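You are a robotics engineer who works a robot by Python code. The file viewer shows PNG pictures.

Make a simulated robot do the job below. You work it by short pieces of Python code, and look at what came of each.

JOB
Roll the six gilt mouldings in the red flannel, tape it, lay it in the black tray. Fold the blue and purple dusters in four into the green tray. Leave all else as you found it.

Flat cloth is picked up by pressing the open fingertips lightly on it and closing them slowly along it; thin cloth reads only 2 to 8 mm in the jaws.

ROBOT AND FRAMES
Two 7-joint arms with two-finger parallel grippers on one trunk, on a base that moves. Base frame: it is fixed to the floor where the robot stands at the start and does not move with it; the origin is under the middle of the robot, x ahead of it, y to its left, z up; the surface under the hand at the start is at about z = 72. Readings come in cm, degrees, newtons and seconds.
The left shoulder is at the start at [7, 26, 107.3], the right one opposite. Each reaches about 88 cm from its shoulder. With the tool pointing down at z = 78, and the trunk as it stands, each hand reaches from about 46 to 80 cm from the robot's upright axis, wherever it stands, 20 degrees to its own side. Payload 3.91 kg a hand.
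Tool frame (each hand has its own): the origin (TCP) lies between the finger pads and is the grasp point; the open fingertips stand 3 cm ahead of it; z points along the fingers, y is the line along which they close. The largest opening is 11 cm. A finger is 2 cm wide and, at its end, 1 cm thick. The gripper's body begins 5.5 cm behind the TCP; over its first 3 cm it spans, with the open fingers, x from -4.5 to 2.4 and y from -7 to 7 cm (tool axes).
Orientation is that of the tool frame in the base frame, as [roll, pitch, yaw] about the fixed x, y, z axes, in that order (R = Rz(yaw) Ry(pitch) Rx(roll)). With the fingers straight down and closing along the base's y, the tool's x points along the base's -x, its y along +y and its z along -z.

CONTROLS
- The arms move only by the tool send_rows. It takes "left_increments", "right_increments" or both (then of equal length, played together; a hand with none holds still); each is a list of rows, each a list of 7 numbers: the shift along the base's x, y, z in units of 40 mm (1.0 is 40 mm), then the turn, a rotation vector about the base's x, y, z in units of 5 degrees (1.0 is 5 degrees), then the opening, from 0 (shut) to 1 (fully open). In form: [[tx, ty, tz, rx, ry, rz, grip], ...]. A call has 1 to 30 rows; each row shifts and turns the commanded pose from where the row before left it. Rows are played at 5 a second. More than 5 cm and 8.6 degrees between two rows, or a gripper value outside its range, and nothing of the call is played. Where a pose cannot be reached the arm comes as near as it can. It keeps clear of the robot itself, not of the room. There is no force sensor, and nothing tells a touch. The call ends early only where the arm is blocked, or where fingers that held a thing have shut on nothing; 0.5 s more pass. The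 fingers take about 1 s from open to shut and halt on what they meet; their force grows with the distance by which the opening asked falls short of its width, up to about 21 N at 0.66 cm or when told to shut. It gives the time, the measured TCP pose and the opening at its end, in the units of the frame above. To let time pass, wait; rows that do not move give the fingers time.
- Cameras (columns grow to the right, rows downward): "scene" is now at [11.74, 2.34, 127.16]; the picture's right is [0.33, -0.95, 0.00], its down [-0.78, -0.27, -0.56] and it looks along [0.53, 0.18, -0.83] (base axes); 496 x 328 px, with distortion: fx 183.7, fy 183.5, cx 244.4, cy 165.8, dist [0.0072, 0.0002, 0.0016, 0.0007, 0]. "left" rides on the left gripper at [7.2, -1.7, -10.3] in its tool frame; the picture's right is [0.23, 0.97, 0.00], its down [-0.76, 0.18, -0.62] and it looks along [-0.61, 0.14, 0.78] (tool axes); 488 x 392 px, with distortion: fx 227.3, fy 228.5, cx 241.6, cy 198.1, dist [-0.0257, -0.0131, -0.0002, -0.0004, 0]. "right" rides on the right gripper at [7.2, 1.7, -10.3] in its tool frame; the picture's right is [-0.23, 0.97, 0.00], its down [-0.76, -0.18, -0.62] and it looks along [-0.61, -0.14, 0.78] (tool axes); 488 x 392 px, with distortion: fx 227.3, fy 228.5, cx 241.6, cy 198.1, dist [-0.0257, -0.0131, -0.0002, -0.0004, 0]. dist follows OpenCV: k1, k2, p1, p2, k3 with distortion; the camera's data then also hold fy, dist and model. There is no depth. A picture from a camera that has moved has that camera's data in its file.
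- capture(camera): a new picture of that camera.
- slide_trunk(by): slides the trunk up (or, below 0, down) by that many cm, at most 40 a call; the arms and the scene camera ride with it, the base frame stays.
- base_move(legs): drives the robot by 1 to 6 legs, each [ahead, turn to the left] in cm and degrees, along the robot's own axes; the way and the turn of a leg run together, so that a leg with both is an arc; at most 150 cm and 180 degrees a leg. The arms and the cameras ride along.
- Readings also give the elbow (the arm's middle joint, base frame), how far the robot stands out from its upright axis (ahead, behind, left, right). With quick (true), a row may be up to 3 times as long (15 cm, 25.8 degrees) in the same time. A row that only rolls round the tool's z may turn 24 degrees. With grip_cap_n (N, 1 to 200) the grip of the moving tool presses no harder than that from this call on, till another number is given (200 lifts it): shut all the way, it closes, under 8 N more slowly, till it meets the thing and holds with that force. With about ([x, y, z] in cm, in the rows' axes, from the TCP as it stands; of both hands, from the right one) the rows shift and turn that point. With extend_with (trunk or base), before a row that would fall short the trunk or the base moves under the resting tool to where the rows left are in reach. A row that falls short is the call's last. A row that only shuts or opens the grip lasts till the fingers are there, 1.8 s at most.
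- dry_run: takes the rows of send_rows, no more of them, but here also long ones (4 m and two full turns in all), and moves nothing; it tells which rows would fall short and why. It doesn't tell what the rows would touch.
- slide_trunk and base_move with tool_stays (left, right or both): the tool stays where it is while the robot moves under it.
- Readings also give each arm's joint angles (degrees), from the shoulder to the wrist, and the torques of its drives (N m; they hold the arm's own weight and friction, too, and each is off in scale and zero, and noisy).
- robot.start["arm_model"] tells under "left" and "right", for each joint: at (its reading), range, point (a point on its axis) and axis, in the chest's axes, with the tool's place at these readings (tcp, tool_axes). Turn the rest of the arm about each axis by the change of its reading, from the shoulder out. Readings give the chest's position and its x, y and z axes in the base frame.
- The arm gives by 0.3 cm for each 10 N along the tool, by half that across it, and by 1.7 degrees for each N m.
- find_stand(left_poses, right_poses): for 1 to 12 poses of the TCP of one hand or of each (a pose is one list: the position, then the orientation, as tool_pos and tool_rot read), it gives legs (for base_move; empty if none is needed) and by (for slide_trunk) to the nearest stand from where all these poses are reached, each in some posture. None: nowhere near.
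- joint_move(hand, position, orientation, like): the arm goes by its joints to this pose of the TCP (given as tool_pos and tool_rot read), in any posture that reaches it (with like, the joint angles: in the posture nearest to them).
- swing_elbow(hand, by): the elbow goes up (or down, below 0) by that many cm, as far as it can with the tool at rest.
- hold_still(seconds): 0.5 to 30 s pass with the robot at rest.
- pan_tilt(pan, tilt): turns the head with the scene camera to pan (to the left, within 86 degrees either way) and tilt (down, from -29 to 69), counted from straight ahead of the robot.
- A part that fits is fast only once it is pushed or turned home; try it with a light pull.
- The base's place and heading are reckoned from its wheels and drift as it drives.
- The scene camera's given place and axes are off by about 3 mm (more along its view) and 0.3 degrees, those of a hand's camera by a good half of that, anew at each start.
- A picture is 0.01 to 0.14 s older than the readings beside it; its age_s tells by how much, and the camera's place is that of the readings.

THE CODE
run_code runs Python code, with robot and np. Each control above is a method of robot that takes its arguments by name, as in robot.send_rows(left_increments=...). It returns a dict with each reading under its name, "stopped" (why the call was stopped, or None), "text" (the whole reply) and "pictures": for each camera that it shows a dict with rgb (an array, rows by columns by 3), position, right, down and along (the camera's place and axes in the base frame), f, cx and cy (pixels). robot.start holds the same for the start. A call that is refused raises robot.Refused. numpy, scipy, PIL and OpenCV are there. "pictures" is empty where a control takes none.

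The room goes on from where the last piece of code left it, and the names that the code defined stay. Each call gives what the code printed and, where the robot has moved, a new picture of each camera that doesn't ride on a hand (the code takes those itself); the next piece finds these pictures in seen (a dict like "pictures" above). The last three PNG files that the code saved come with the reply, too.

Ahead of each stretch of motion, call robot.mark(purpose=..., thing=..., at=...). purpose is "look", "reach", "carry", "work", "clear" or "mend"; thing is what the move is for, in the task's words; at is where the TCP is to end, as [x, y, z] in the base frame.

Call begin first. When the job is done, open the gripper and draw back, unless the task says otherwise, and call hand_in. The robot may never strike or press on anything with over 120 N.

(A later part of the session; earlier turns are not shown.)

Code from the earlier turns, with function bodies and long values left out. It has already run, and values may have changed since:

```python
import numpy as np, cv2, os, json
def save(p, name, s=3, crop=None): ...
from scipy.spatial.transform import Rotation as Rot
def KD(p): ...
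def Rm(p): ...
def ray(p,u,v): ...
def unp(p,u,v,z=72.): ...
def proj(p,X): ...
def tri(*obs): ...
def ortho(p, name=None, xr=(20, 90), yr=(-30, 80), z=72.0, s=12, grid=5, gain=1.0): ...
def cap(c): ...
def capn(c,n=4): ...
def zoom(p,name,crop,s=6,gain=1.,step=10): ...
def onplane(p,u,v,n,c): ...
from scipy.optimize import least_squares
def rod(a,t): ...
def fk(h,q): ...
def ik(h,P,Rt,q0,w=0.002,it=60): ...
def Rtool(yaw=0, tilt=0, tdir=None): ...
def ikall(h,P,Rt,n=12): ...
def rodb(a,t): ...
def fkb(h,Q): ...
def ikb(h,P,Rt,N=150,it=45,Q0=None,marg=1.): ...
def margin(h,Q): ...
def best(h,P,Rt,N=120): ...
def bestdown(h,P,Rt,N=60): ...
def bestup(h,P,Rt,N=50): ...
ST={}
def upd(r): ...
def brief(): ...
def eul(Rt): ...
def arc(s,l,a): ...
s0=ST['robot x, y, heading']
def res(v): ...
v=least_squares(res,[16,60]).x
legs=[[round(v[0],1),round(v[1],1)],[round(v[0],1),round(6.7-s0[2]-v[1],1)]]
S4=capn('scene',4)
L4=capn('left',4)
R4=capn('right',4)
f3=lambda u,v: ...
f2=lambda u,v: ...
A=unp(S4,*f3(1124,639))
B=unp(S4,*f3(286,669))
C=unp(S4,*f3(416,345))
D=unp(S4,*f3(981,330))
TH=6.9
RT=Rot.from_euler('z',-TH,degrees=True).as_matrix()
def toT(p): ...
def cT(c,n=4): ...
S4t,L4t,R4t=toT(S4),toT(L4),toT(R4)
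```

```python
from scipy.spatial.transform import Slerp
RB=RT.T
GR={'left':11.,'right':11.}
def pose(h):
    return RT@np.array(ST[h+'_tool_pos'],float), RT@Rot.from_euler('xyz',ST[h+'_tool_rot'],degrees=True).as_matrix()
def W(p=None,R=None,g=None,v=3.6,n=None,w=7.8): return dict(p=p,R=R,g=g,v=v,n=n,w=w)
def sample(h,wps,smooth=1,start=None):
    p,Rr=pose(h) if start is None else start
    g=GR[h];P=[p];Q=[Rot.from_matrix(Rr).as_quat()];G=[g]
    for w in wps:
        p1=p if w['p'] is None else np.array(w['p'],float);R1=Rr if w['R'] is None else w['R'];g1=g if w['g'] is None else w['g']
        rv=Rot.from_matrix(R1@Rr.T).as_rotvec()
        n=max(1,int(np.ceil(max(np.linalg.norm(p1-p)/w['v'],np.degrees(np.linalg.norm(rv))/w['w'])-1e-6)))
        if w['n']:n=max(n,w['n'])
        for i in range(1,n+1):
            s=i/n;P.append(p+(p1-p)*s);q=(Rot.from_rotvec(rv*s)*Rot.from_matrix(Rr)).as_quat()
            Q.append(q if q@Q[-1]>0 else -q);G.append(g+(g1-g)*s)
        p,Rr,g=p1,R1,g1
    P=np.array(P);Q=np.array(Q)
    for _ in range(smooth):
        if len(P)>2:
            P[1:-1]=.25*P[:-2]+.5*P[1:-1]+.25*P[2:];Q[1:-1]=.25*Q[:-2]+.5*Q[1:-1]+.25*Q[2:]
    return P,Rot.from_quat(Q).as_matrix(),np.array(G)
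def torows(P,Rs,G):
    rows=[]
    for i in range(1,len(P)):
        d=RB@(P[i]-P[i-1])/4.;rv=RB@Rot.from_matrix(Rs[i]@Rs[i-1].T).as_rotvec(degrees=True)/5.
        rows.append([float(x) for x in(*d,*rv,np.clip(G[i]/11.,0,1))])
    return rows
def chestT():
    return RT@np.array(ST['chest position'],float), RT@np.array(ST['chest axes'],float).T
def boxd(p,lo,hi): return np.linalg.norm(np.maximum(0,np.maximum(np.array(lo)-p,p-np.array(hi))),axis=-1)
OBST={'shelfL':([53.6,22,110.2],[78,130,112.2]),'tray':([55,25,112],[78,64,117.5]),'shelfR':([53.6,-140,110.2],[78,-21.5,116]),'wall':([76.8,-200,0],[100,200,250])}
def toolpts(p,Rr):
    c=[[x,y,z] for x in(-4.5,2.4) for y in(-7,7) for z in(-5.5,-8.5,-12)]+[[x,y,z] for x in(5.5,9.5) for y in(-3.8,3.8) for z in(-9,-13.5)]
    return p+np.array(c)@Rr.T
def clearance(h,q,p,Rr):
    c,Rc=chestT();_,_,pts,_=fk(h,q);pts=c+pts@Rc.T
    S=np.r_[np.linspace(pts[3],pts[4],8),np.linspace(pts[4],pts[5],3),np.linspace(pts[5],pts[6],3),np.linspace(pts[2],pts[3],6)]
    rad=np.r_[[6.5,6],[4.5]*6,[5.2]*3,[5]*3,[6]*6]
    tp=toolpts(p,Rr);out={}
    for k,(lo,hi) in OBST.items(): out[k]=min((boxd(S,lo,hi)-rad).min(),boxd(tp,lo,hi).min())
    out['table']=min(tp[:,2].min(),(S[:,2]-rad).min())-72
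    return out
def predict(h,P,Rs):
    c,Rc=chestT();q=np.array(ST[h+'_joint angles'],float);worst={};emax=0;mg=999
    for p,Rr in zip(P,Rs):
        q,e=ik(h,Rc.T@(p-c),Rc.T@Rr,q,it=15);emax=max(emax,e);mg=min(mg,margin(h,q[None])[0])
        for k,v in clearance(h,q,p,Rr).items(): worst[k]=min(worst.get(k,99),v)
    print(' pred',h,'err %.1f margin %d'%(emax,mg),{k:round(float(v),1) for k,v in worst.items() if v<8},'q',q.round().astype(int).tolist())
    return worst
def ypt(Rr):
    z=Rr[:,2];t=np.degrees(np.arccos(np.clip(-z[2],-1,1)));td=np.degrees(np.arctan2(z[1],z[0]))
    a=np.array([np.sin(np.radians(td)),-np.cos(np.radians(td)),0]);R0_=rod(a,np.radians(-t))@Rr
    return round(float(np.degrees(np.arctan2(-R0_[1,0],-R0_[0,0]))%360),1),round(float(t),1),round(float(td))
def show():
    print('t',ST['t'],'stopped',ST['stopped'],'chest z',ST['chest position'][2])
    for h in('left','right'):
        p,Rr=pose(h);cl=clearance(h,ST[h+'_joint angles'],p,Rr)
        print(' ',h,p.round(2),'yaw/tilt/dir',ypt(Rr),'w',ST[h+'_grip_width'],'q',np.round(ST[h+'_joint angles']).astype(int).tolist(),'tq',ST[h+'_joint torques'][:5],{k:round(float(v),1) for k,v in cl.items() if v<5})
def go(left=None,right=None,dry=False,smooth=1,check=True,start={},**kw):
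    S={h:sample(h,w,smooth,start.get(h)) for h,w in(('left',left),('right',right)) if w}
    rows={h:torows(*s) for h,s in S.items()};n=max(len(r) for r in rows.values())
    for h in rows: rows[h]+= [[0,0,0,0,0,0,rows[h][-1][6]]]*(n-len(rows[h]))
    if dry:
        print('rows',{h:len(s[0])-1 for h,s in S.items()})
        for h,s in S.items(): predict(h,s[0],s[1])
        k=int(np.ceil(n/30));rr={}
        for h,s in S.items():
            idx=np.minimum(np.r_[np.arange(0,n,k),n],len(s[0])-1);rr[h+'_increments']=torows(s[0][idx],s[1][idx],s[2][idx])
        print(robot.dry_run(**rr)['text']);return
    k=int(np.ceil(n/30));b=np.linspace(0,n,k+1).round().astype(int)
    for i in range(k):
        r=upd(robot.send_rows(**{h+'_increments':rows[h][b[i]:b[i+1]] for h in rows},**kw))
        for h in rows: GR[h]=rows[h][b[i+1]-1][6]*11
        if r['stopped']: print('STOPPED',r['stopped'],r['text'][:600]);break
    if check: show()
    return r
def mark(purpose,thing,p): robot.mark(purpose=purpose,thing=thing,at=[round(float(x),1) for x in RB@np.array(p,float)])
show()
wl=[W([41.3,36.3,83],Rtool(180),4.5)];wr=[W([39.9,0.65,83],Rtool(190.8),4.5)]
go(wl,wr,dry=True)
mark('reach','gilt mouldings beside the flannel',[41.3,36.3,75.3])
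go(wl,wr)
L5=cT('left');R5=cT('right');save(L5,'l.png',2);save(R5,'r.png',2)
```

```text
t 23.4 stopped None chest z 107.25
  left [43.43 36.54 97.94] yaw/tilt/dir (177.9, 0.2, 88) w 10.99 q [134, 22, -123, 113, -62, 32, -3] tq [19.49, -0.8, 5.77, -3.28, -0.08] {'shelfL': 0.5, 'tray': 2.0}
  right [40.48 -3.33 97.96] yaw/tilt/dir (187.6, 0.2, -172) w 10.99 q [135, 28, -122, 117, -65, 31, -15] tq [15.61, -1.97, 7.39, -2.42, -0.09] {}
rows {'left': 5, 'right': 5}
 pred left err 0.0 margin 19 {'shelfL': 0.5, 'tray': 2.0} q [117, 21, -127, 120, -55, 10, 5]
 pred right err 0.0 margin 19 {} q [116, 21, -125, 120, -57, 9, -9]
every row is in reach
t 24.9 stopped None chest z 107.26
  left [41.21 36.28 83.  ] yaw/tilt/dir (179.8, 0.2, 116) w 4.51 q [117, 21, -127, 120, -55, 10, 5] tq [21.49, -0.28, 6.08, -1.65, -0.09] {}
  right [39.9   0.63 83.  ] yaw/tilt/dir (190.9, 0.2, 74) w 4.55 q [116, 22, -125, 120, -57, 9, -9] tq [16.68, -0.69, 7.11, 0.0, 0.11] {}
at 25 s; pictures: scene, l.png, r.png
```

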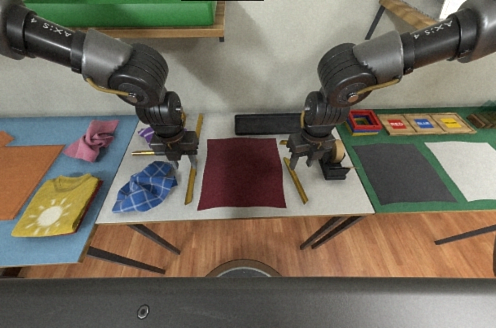

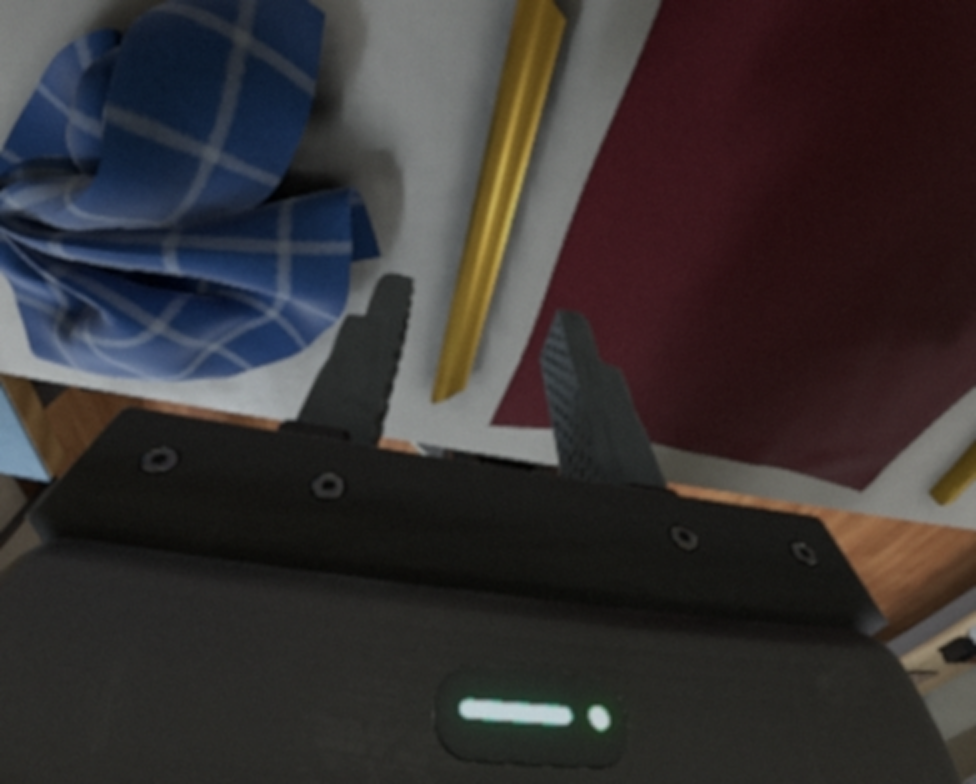

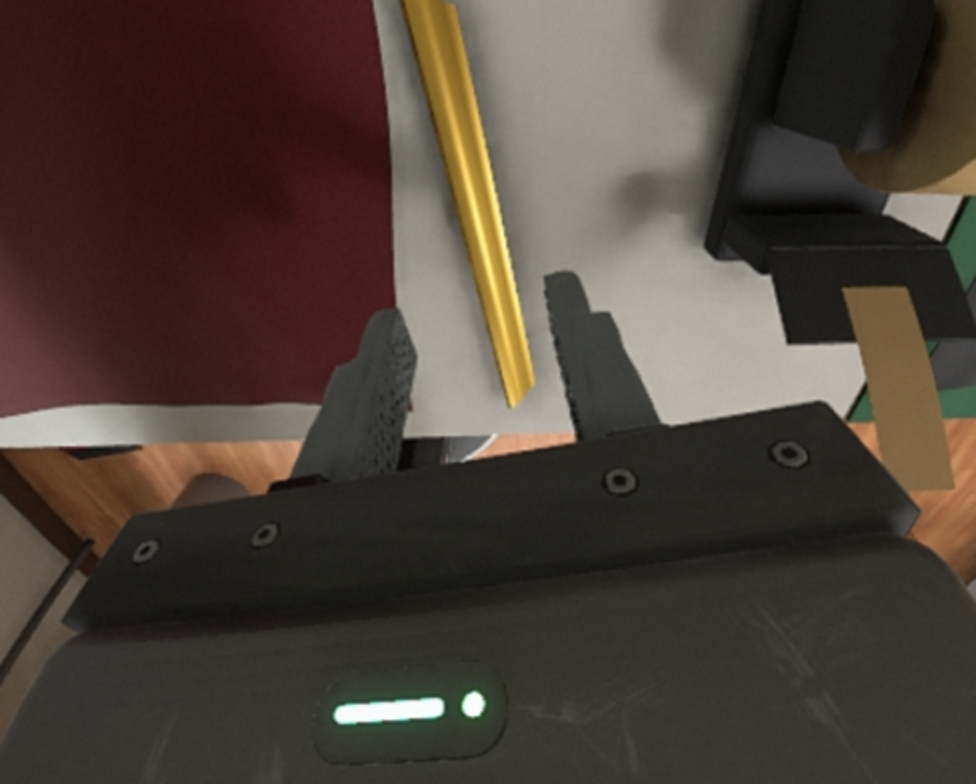

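```python
print('flannel NL',tri((L4t,*f2(493,332)),(L5,*f2(491,424)),(R4t,*f2(103,335))))
print('flannel NR',tri((L4t,*f2(766,381)),(L5,*f2(862,490)),(R4t,*f2(396,310)),(R5,*f2(413,411))))
print('M3 tip',tri((L4t,*f2(451,313)),(L5,*f2(432,403)),(R4t,*f2(49,327))))
print('M1 tip',tri((R4t,229.5,149),(R5,*f2(511,408)),(L5,*f2(943,507))))
for nm,a,b in [('tape root L',(310.5,89.3),f2(842,288)),('tape root R',(331.5,87.5),f2(907,287)),('ledge L top',(294.3,105.7),f2(788,343)),('ledge L bot',(292,80.5),f2(768,249)),('ledge R bot',(346.5,76),f2(948,250)),('base FL',(286.5,89),f2(709,258))]:
    print(nm,tri((R4t,*a),(R5,*b)))
for z in (84,85,86,87): print(z,unp(R4t,320,142,z).round(2),unp(R5,*f2(953,489),z).round(2))
for z in (72,72.7):
    print(unp(L5,*f2(432,403),z),unp(L5,*f2(465,389),z),unp(L5,*f2(565,18),z),unp(L5,*f2(519,0),z))
    print(unp(R5,*f2(511,408),z),unp(R5,*f2(536,383),z),unp(R5,*f2(456,5),z),unp(R5,*f2(402,0),z))
```

```text
flannel NL (array([30.14690764, 33.21120889, 72.3153644 ]), [0.13, 0.1, 0.11])
flannel NR (array([29.87744079,  5.26221361, 72.28788603]), [0.23, 0.07, 0.17, 0.13])
M3 tip (array([31.82346328, 37.1597525 , 73.18651105]), [0.04, 0.06, 0.02])
M1 tip (array([30.81923975, -0.57107741, 73.56681514]), [0.09, 0.08, 0.06])
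tape root L (array([ 40.44398833, -11.71474146,  79.16377552]), [0.03, 0.03])
tape root R (array([ 40.37395833, -14.27220482,  78.97693245]), [0.04, 0.04])
ledge L top (array([39.12963686, -9.59959916, 80.49511228]), [0.01, 0.01])
ledge L bot (array([41.17883887, -9.78842751, 77.36170565]), [0.07, 0.07])
ledge R bot (array([ 41.25404487, -16.34212475,  77.80726916]), [0.04, 0.04])
base FL (array([39.19114967, -9.79375604, 73.18887062]), [0.09, 0.09])
84 [ 35.92 -12.05  84.  ] [ 35.55 -14.87  84.  ]
85 [ 36.42 -11.72  85.  ] [ 36.82 -13.25  85.  ]
86 [ 36.92 -11.39  86.  ] [ 38.09 -11.63  86.  ]
87 [ 37.42 -11.06  87.  ] [ 39.37 -10.01  87.  ]
[30.75715234 37.12510311 72.        ] [32.25852524 35.38546919 72.        ] [49.8548213  35.23021761 72.        ] [49.97205435 37.01048786 72.        ]
[29.50114759 -0.72046537 72.        ] [31.34889907 -2.18268716 72.        ] [48.49376606  1.23932747 72.        ] [48.72753377  3.17696682 72.        ]
[31.342503   37.15154994 72.7       ] [32.794535   35.46908709 72.7       ] [49.81254904 35.31893767 72.7       ] [49.92592935 37.04070139 72.7       ]
[30.08875049 -0.68962638 72.7       ] [31.87580625 -2.10381648 72.7       ] [48.45749131  1.20579035 72.7       ] [48.68358011  3.0797813  72.7       ]
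at 25 s; pictures: none, as the robot has not moved
```

```python
mark('reach','gilt mouldings beside the flannel',[41.2,36.25,75.4])
go([W([41.2,36.25,77],Rtool(180)),W([41.2,36.25,75.4],v=1),W(n=1),W(g=0)],[W([39.9,0.65,77],Rtool(190.8)),W([39.9,0.65,75.4],v=1),W(n=1),W(g=0)],grip_cap_n=12,smooth=0)
L6=cT('left',2);R6=cT('right',2);save(L6,'l.png',2);save(R6,'r.png',2)
```

```text
t 28.2 stopped None chest z 107.23
  left [41.29 36.27 75.36] yaw/tilt/dir (180.4, 0.4, -76) w 1.74 q [105, 22, -125, 116, -57, 0, 2] tq [22.52, -0.91, 6.14, -0.57, -0.11] {}
  right [39.92  0.66 75.41] yaw/tilt/dir (190.9, 0.3, -79) w 1.74 q [105, 21, -125, 116, -58, 0, -12] tq [17.81, -0.38, 7.09, 0.3, -0.01] {}
at 28 s; pictures: scene, l.png, r.png
```

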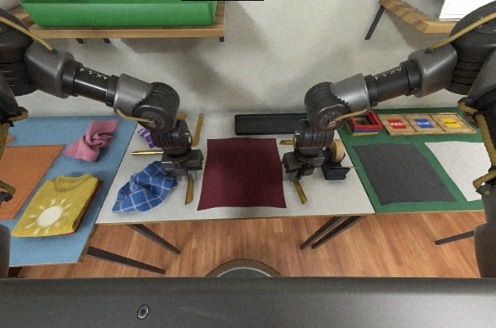

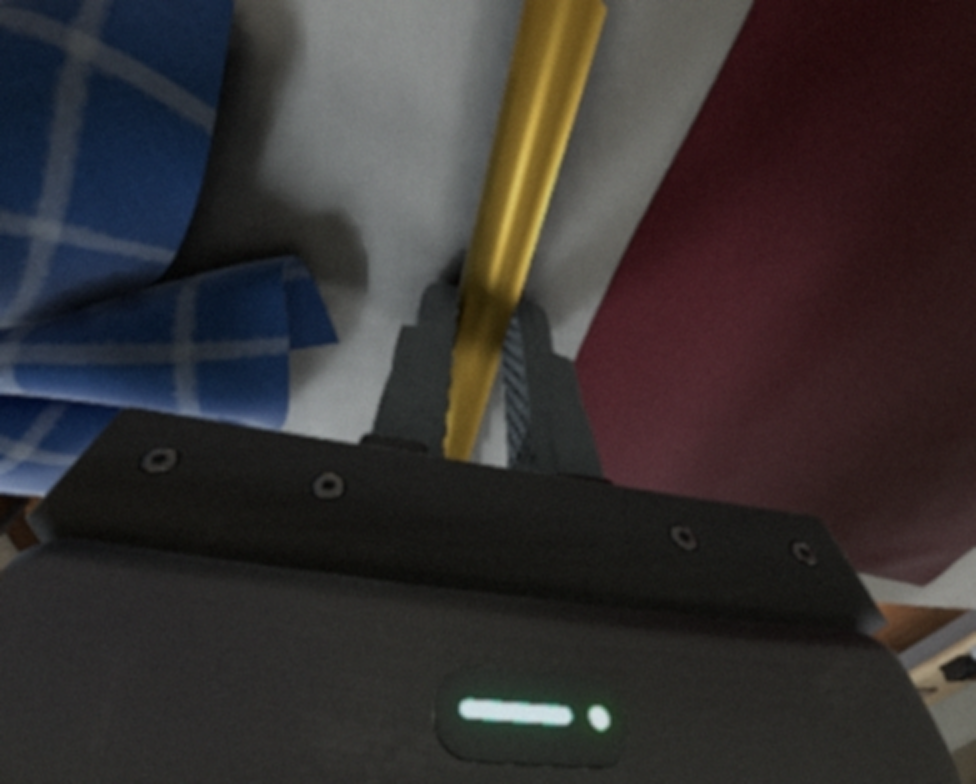

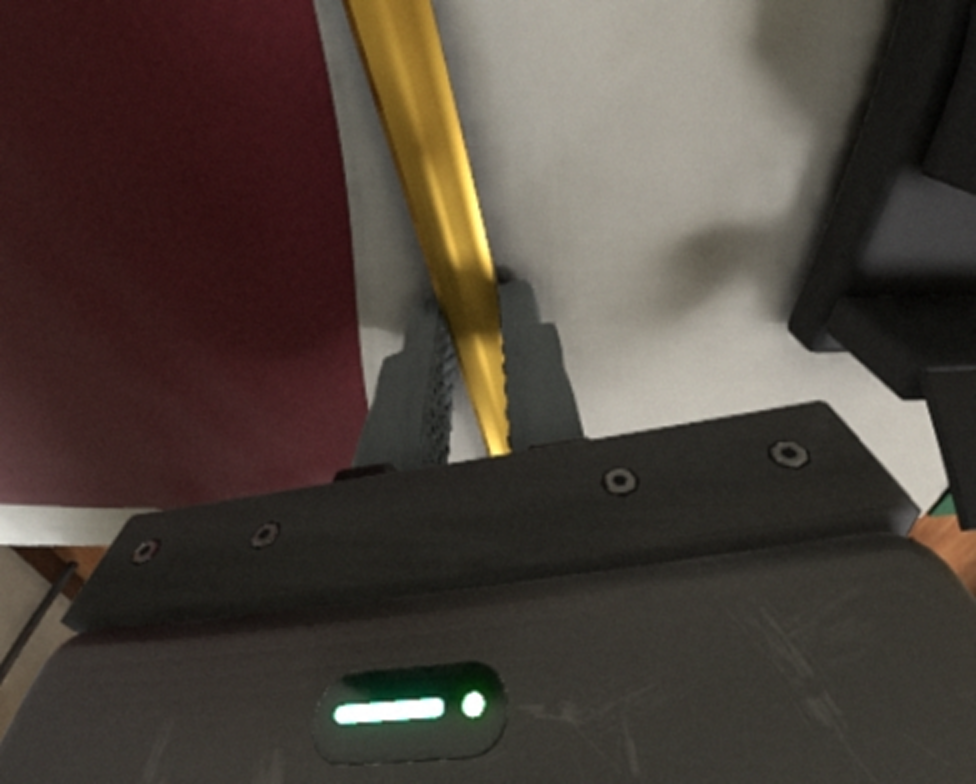

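```python
wr=[W([40.3,2,79],Rtool(187)),W([47.4,18.3,79],Rtool(96)),W([47.4,19.1,76.6],Rtool(90),v=1.5),W([47.4,19.1,75.7],v=.6),W(n=1),W(g=2.8)]
wl=[W([41.2,36.25,83.5],Rtool(180),v=2.8),W([42,42,84],Rtool(270,20,0),w=6.5)]
go(wl,wr,dry=True)
mark('carry','gilt moulding 1 onto the red flannel',[47.4,19.1,75.7])
go(wl,wr)
L7=cT('left',2);R7=cT('right',2);S7=cT('scene');save(L7,'l.png',2);save(R7,'r.png',2)
```

```text
rows {'left': 18, 'right': 20}
 pred left err 0.0 margin 9 {} q [116, 32, -124, 135, -65, -17, 99]
 pred right err 0.0 margin 14 {'shelfL': 4.9} q [96, -5, -112, 79, -69, 10, 83]
every row is in reach
t 32.6 stopped None chest z 107.25
  left [42.01 42.06 83.96] yaw/tilt/dir (269.6, 19.9, 1) w 1.7 q [116, 32, -124, 135, -65, -16, 99] tq [18.93, -2.21, 5.55, -0.84, -0.16] {}
  right [47.38 19.16 75.67] yaw/tilt/dir (89.8, 0.1, -135) w 2.81 q [95, -5, -110, 79, -70, 9, 82] tq [20.65, 0.55, 7.72, -0.21, -0.03] {}
at 33 s; pictures: scene, l.png, r.png
```

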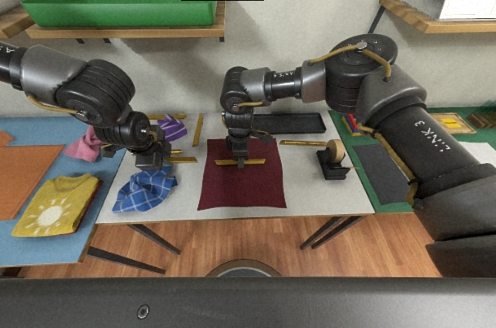

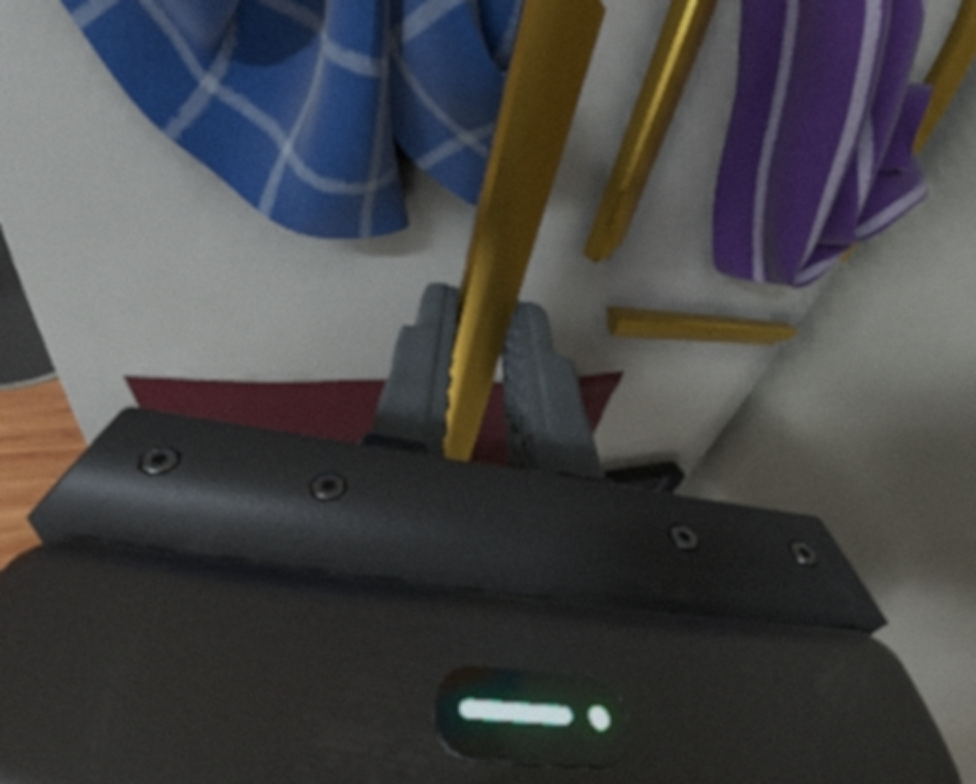

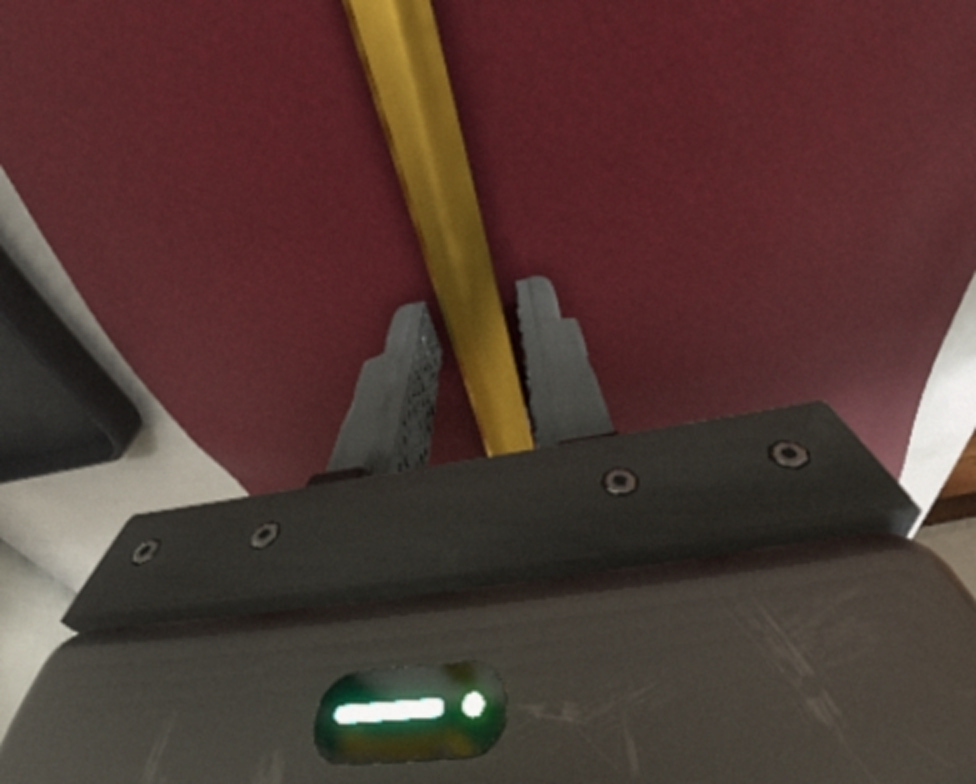

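```python
wr=[W([47.4,18.6,80],Rtool(90),v=2.5),W([55.5,-3,82],Rtool(85),g=4.5),W([56,-5,80.5],Rtool(84.8),v=2)]
wl=[W(n=3),W([44,22,81],Rtool(270,20,0),v=3),W([44.3,19.1,77.3],v=2),W([44.3,19.1,76.0],v=.7),W(n=1),W(g=2.6)]
go(wl,wr,dry=True)
mark('carry','gilt moulding 2 onto the red flannel',[44.3,19.1,76.0])
go(wl,wr)
L8=cT('left',2);R8=cT('right',2);S8=cT('scene');save(L8,'l.png',2);save(R8,'r.png',2)
ortho(L7,'o1.png',xr=(48,80),yr=(30,66),z=72.7,s=28,gain=1.6,grid=2);
```

```text
rows {'left': 17, 'right': 11}
 pred left err 0.0 margin 9 {'shelfL': 7.5, 'table': 6.8} q [103, -5, -120, 105, -64, -14, 111]
 pred right err 0.0 margin 11 {'shelfL': 4.1, 'tray': 7.5} q [102, 20, -117, 75, -71, 17, 58]
every row is in reach
t 36.4 stopped None chest z 107.29
  left [44.34 19.06 76.02] yaw/tilt/dir (270.3, 19.9, 0) w 2.63 q [102, -5, -120, 105, -64, -14, 111] tq [22.12, 1.97, 6.15, -1.4, -0.28] {}
  right [55.97 -5.02 80.58] yaw/tilt/dir (85.0, 0.3, 85) w 4.51 q [103, 20, -119, 76, -69, 18, 59] tq [21.72, -0.59, 7.31, -1.16, -0.02] {}
at 36 s; pictures: scene, l.png, r.png, o1.png
```

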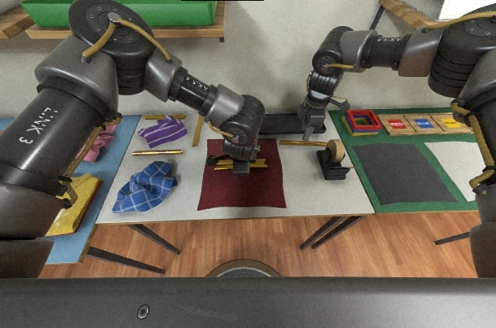

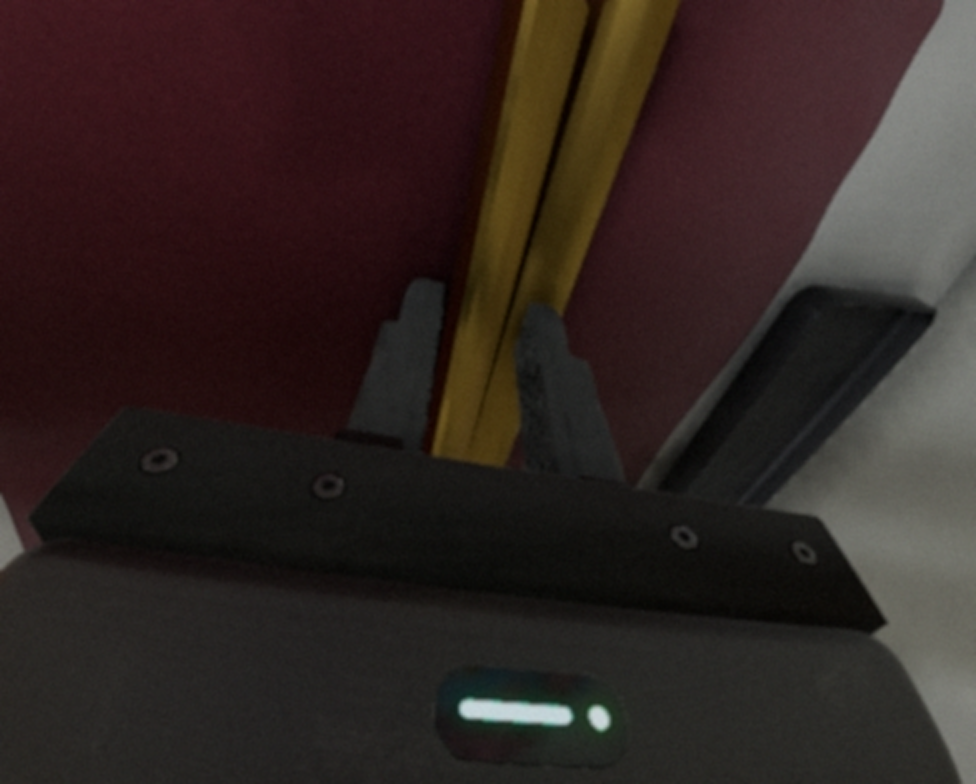

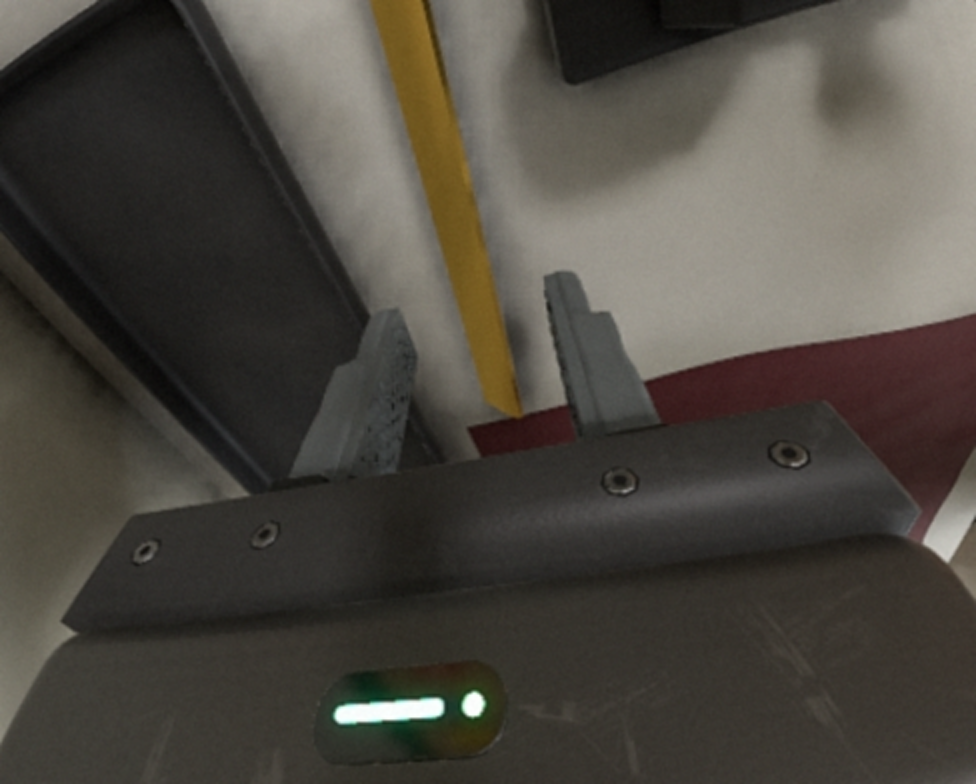

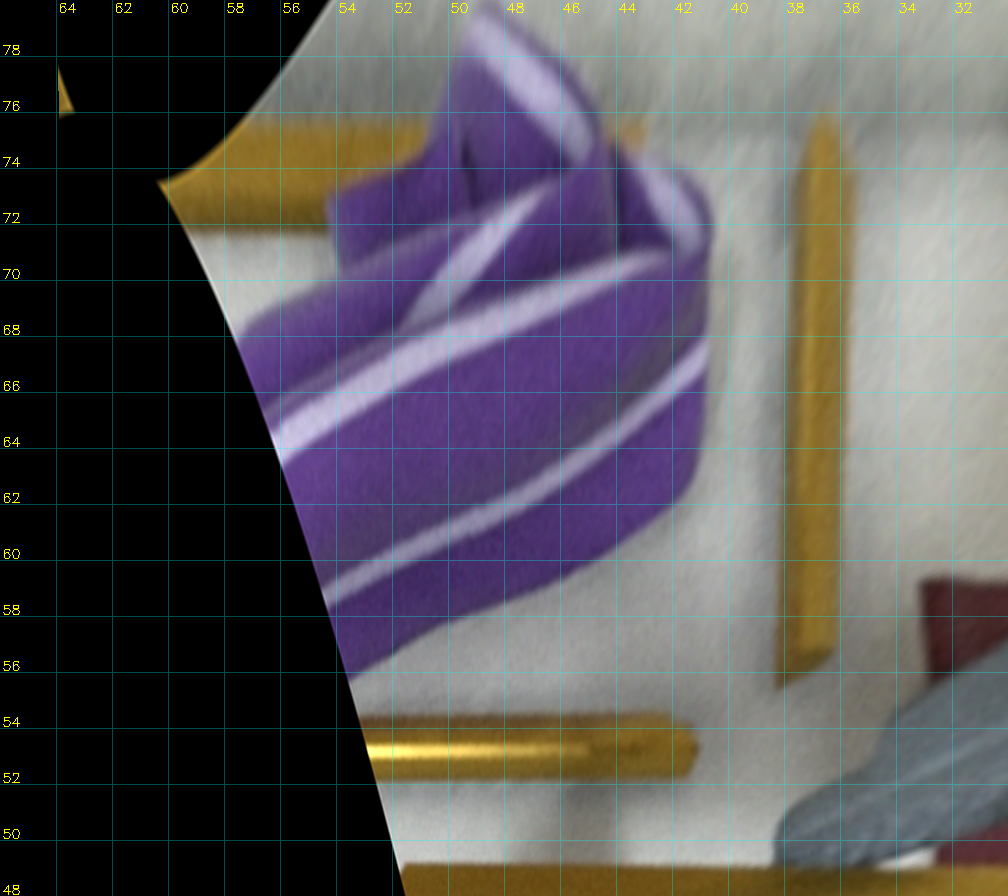

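```python
ortho(R8,'o1.png',xr=(48,80),yr=(-20,12),z=72.8,s=28,gain=1.3,grid=2);
wl=[W([43.3,19.1,79.5],v=2.5),W([48,40,83],Rtool(270,20,0),g=3.8),W([52.6,50.5,79.5],Rtool(270,8,0),v=2.5)]
go(wl,None,dry=True)
c,Rc=chestT()
for z,t in[(75.4,0),(78,0),(79.5,8),(82,15)]:
    q,e=ik('left',Rc.T@(np.array([53.4,51,z])-c),Rc.T@Rtool(270,t,0),[105,25,-122,85,-62,10,60]);print(z,t,q.round(),{k:round(v,1) for k,v in clearance('left',q,np.array([53.4,51,z]),Rtool(270,t,0)).items()},(c+fk('left',q)[2]@Rc.T)[3:6].round().tolist())
```

```text
rows {'left': 14}
 pred left err 0.0 margin 17 {'shelfL': 1.5, 'tray': 3.8, 'table': 6.8} q [110, 38, -129, 100, -58, 4, 62]
every row is in reach
75.4 0 [ 102.   34. -126.   87.  -61.   11.   55.] {'shelfL': np.float64(3.1), 'tray': np.float64(5.2), 'shelfR': np.float64(66.9), 'wall': np.float64(16.4), 'table': np.float64(8.9)} [[36.0, 64.0, 112.0], [52.0, 50.0, 102.0], [53.0, 51.0, 94.0]]
78 0 [ 105.   35. -125.   89.  -63.   13.   55.] {'shelfL': np.float64(0.7), 'tray': np.float64(2.8), 'shelfR': np.float64(66.6), 'wall': np.float64(16.4), 'table': np.float64(11.5)} [[36.0, 64.0, 114.0], [52.0, 50.0, 105.0], [53.0, 51.0, 97.0]]
79.5 8 [ 107.   39. -124.   97.  -61.    4.   59.] {'shelfL': np.float64(0.9), 'tray': np.float64(3.2), 'shelfR': np.float64(67.3), 'wall': np.float64(17.2), 'table': np.float64(12.0)} [[34.0, 66.0, 115.0], [49.0, 51.0, 106.0], [51.0, 51.0, 98.0]]
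82 15 [ 110.   42. -123.  104.  -61.   -3.   62.] {'shelfL': np.float64(1.9), 'tray': np.float64(3.9), 'shelfR': np.float64(67.9), 'wall': np.float64(18.1), 'table': np.float64(13.5)} [[33.0, 68.0, 116.0], [47.0, 51.0, 108.0], [48.0, 51.0, 100.0]]
at 36 s; pictures: scene, o1.png
```

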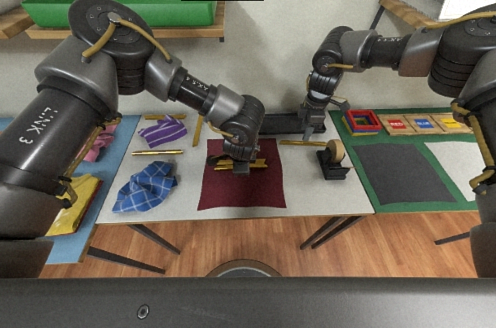

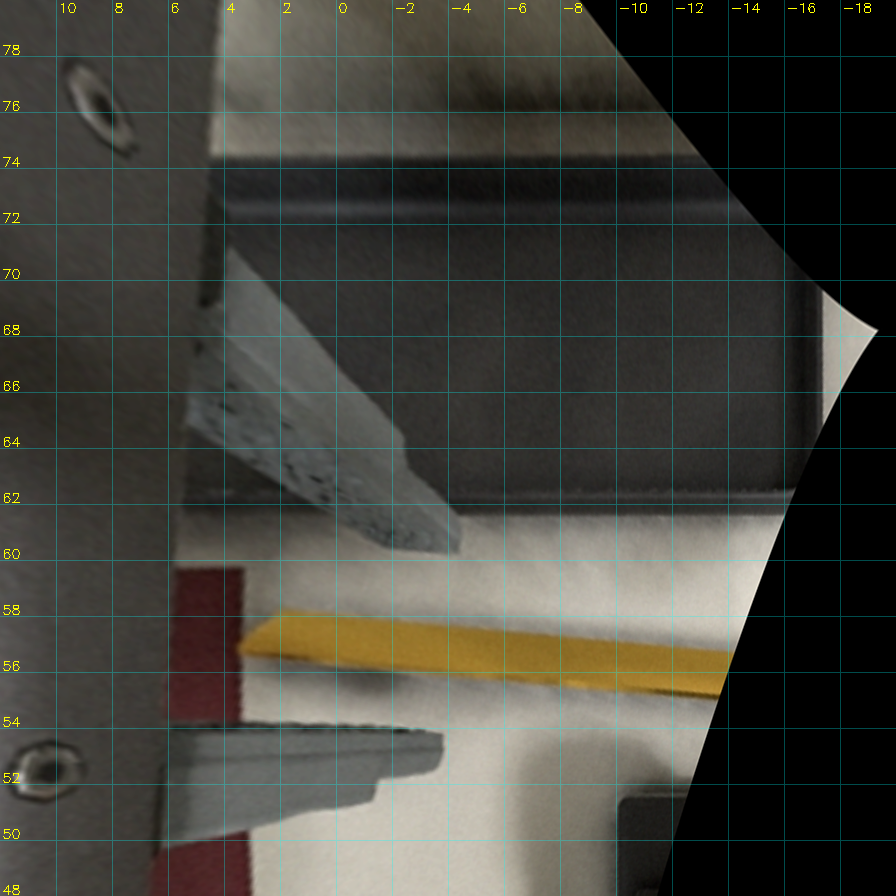

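```python
wl=[W([43.3,19.1,79.3],v=2.5),W([51.2,38,78.8],Rtool(270,15,0),g=3.8),W([52.9,51,77.2],Rtool(270,7,0),v=3)]
wr=[W([56.6,-6.2,77],Rtool(84.7),v=2),W([56.6,-6.2,75.4],v=.8),W(n=1),W(g=0)]
go(wl,wr,dry=True)
mark('reach','gilt mouldings 3 and 4',[56.6,-6.2,75.4])
go(wl,wr)
L9=cT('left',2);R9=cT('right',2);save(L9,'l.png',2);save(R9,'r.png',2)
ortho(L9,'o1.png',xr=(44,80),yr=(30,66),z=72.8,s=28,gain=1.6,grid=2);
```

```text
rows {'left': 13, 'right': 6}
 pred left err 0.0 margin 16 {'shelfL': 2.7, 'tray': 5.0, 'table': 6.8} q [108, 37, -131, 97, -55, 4, 61]
 pred right err 0.0 margin 15 {} q [98, 19, -121, 71, -65, 16, 56]
every row is in reach
t 39.6 stopped None chest z 107.22
  left [52.87 51.08 77.19] yaw/tilt/dir (269.6, 7.2, -3) w 3.81 q [104, 39, -123, 96, -61, 2, 58] tq [23.17, -2.25, 6.66, -0.58, -0.11] {'shelfL': 2.6, 'tray': 4.9}
  right [56.66 -6.16 75.4 ] yaw/tilt/dir (84.6, 0.1, -140) w 1.74 q [98, 19, -122, 71, -64, 17, 57] tq [22.27, -0.88, 6.53, -1.03, -0.09] {}
at 40 s; pictures: scene, l.png, r.png, o1.png
```

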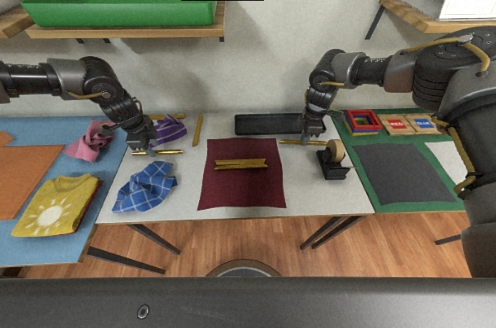

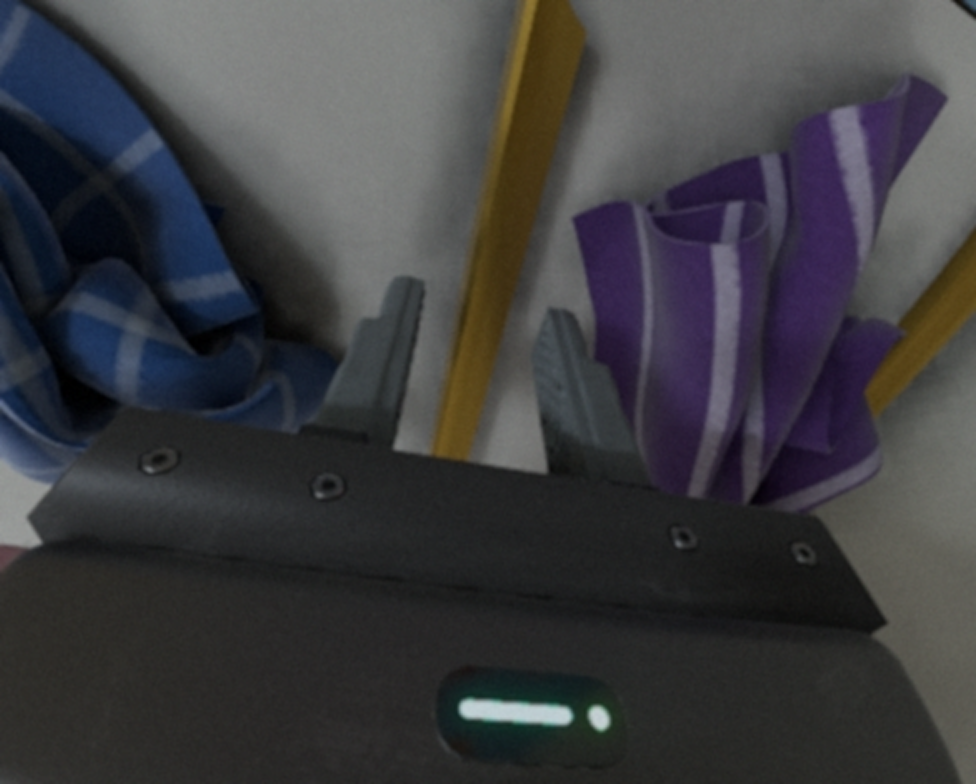

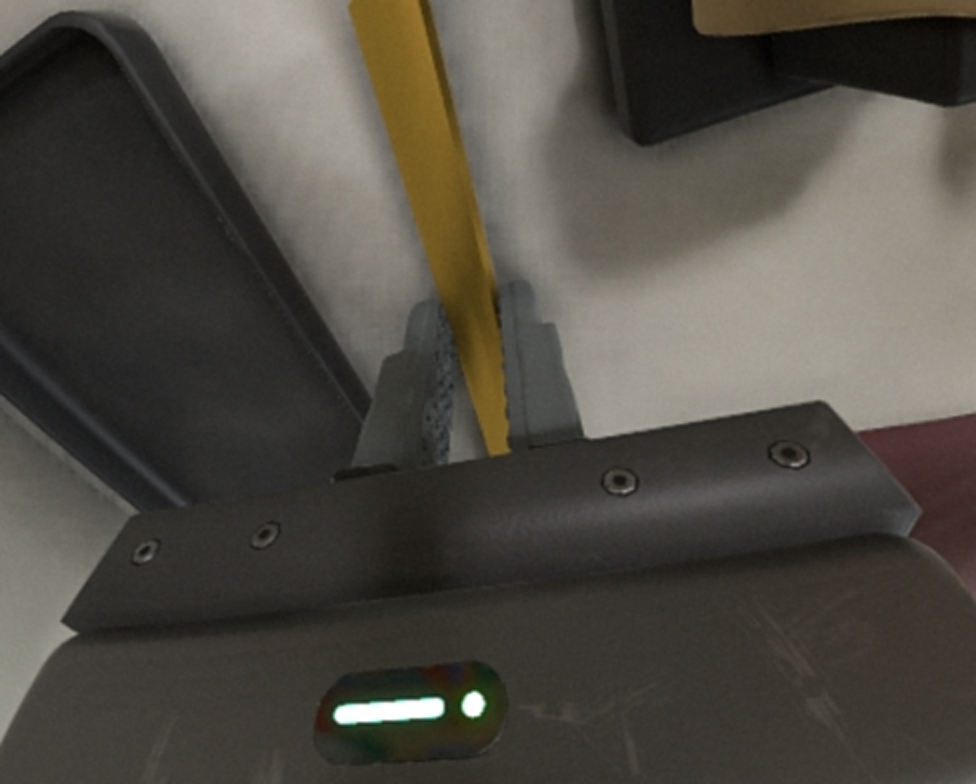

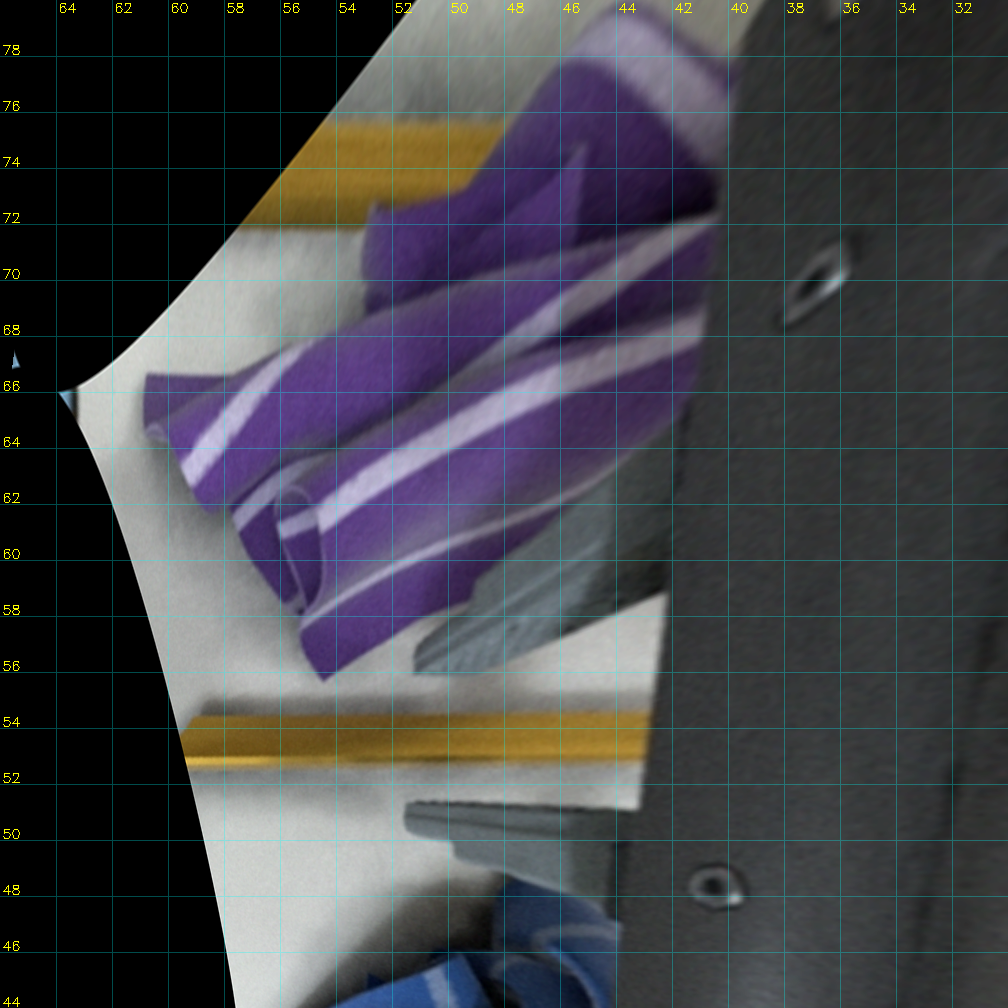

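```python
wl=[W([53.6,51,75.4],Rtool(270),v=.7),W(n=1),W(g=0)]
wr=[W([56.6,-5.5,78.8],v=2),W([43.5,16,80],Rtool(90,20,0)),W([42.45,19.1,77.6],v=2),W([42.45,19.1,76.25],v=.7),W(n=1),W(g=2.6)]
go(wl,wr,dry=True)
mark('carry','gilt moulding 3 onto the red flannel',[42.45,19.1,76.25])
go(wl,wr)
L10=cT('left',2);R10=cT('right',2);save(L10,'l.png',2);save(R10,'r.png',2)
```

```text
rows {'left': 5, 'right': 17}
 pred left err 0.0 margin 21 {'shelfL': 2.5, 'tray': 4.8} q [101, 35, -124, 86, -63, 11, 54]
 pred right err 0.0 margin 12 {'table': 7.0} q [99, -6, -113, 106, -71, -17, 109]
every row is in reach
t 43.2 stopped None chest z 107.31
  left [53.59 50.93 75.41] yaw/tilt/dir (270.3, 0.4, 147) w 1.74 q [101, 34, -124, 86, -63, 11, 54] tq [23.73, -1.73, 5.99, -1.11, -0.05] {'shelfL': 3.0}
  right [42.39 19.09 76.25] yaw/tilt/dir (89.9, 20.5, 0) w 2.63 q [101, -7, -117, 106, -67, -16, 110] tq [17.94, 1.67, 7.42, 0.29, -0.3] {}
at 43 s; pictures: scene, l.png, r.png
```

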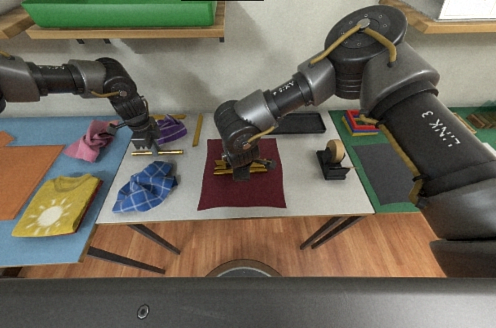

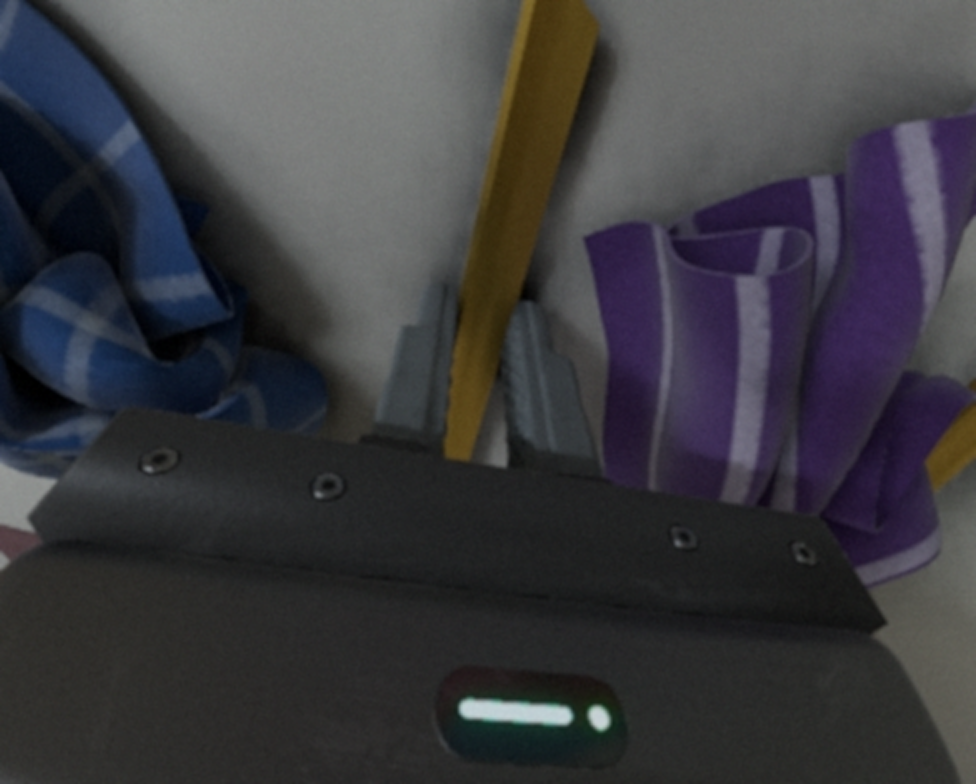

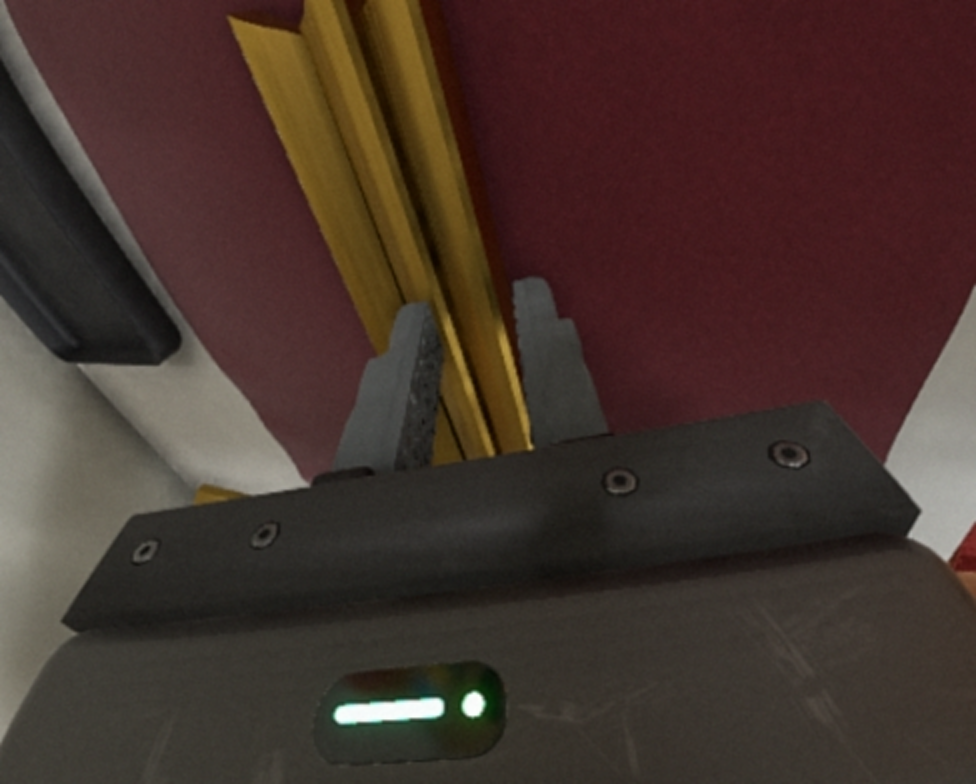

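```python
wr=[W([41.3,19.1,80],v=2.5),W([37,0,83],Rtool(90),g=4.2)]
wl=[W([53.3,50.5,77.0],Rtool(270,3,0),v=1.2),W([52,36,78.3],Rtool(270,8,0),v=2.8),W([46.8,20.5,79.3],Rtool(270)),W([46.5,19.1,77.8],v=1.5),W([46.5,19.1,76.75],v=.6),W(n=1),W(g=2.6)]
go(wl,wr,dry=True)
mark('carry','gilt moulding 4 onto the red flannel',[46.5,19.1,76.75])
go(wl,wr)
L11=cT('left',2);R11=cT('right',2);save(L11,'l.png',2);save(R11,'r.png',2)
S11=cT('scene');zoom(S11,'s.png',(120,100,290,220),8,gain=1.3);
```

```text
rows {'left': 19, 'right': 8}
 pred left err 0.0 margin 14 {'shelfL': 1.8, 'tray': 4.1} q [98, -1, -112, 86, -68, 9, 89]
 pred right err 0.0 margin 14 {'table': 7.0} q [110, 26, -115, 126, -67, 6, 95]
every row is in reach
t 47.5 stopped None chest z 107.05
  left [46.53 19.12 76.76] yaw/tilt/dir (270.1, 0.3, 0) w 2.63 q [98, -1, -112, 86, -68, 10, 90] tq [24.81, 0.89, 6.97, -1.35, -0.19] {}
  right [ 3.699e+01 -2.000e-02  8.298e+01] yaw/tilt/dir (90.0, 0.1, 135) w 4.22 q [111, 26, -115, 126, -67, 6, 95] tq [16.57, -1.08, 7.33, 0.09, -0.05] {}
at 48 s; pictures: scene, l.png, r.png, s.png
```

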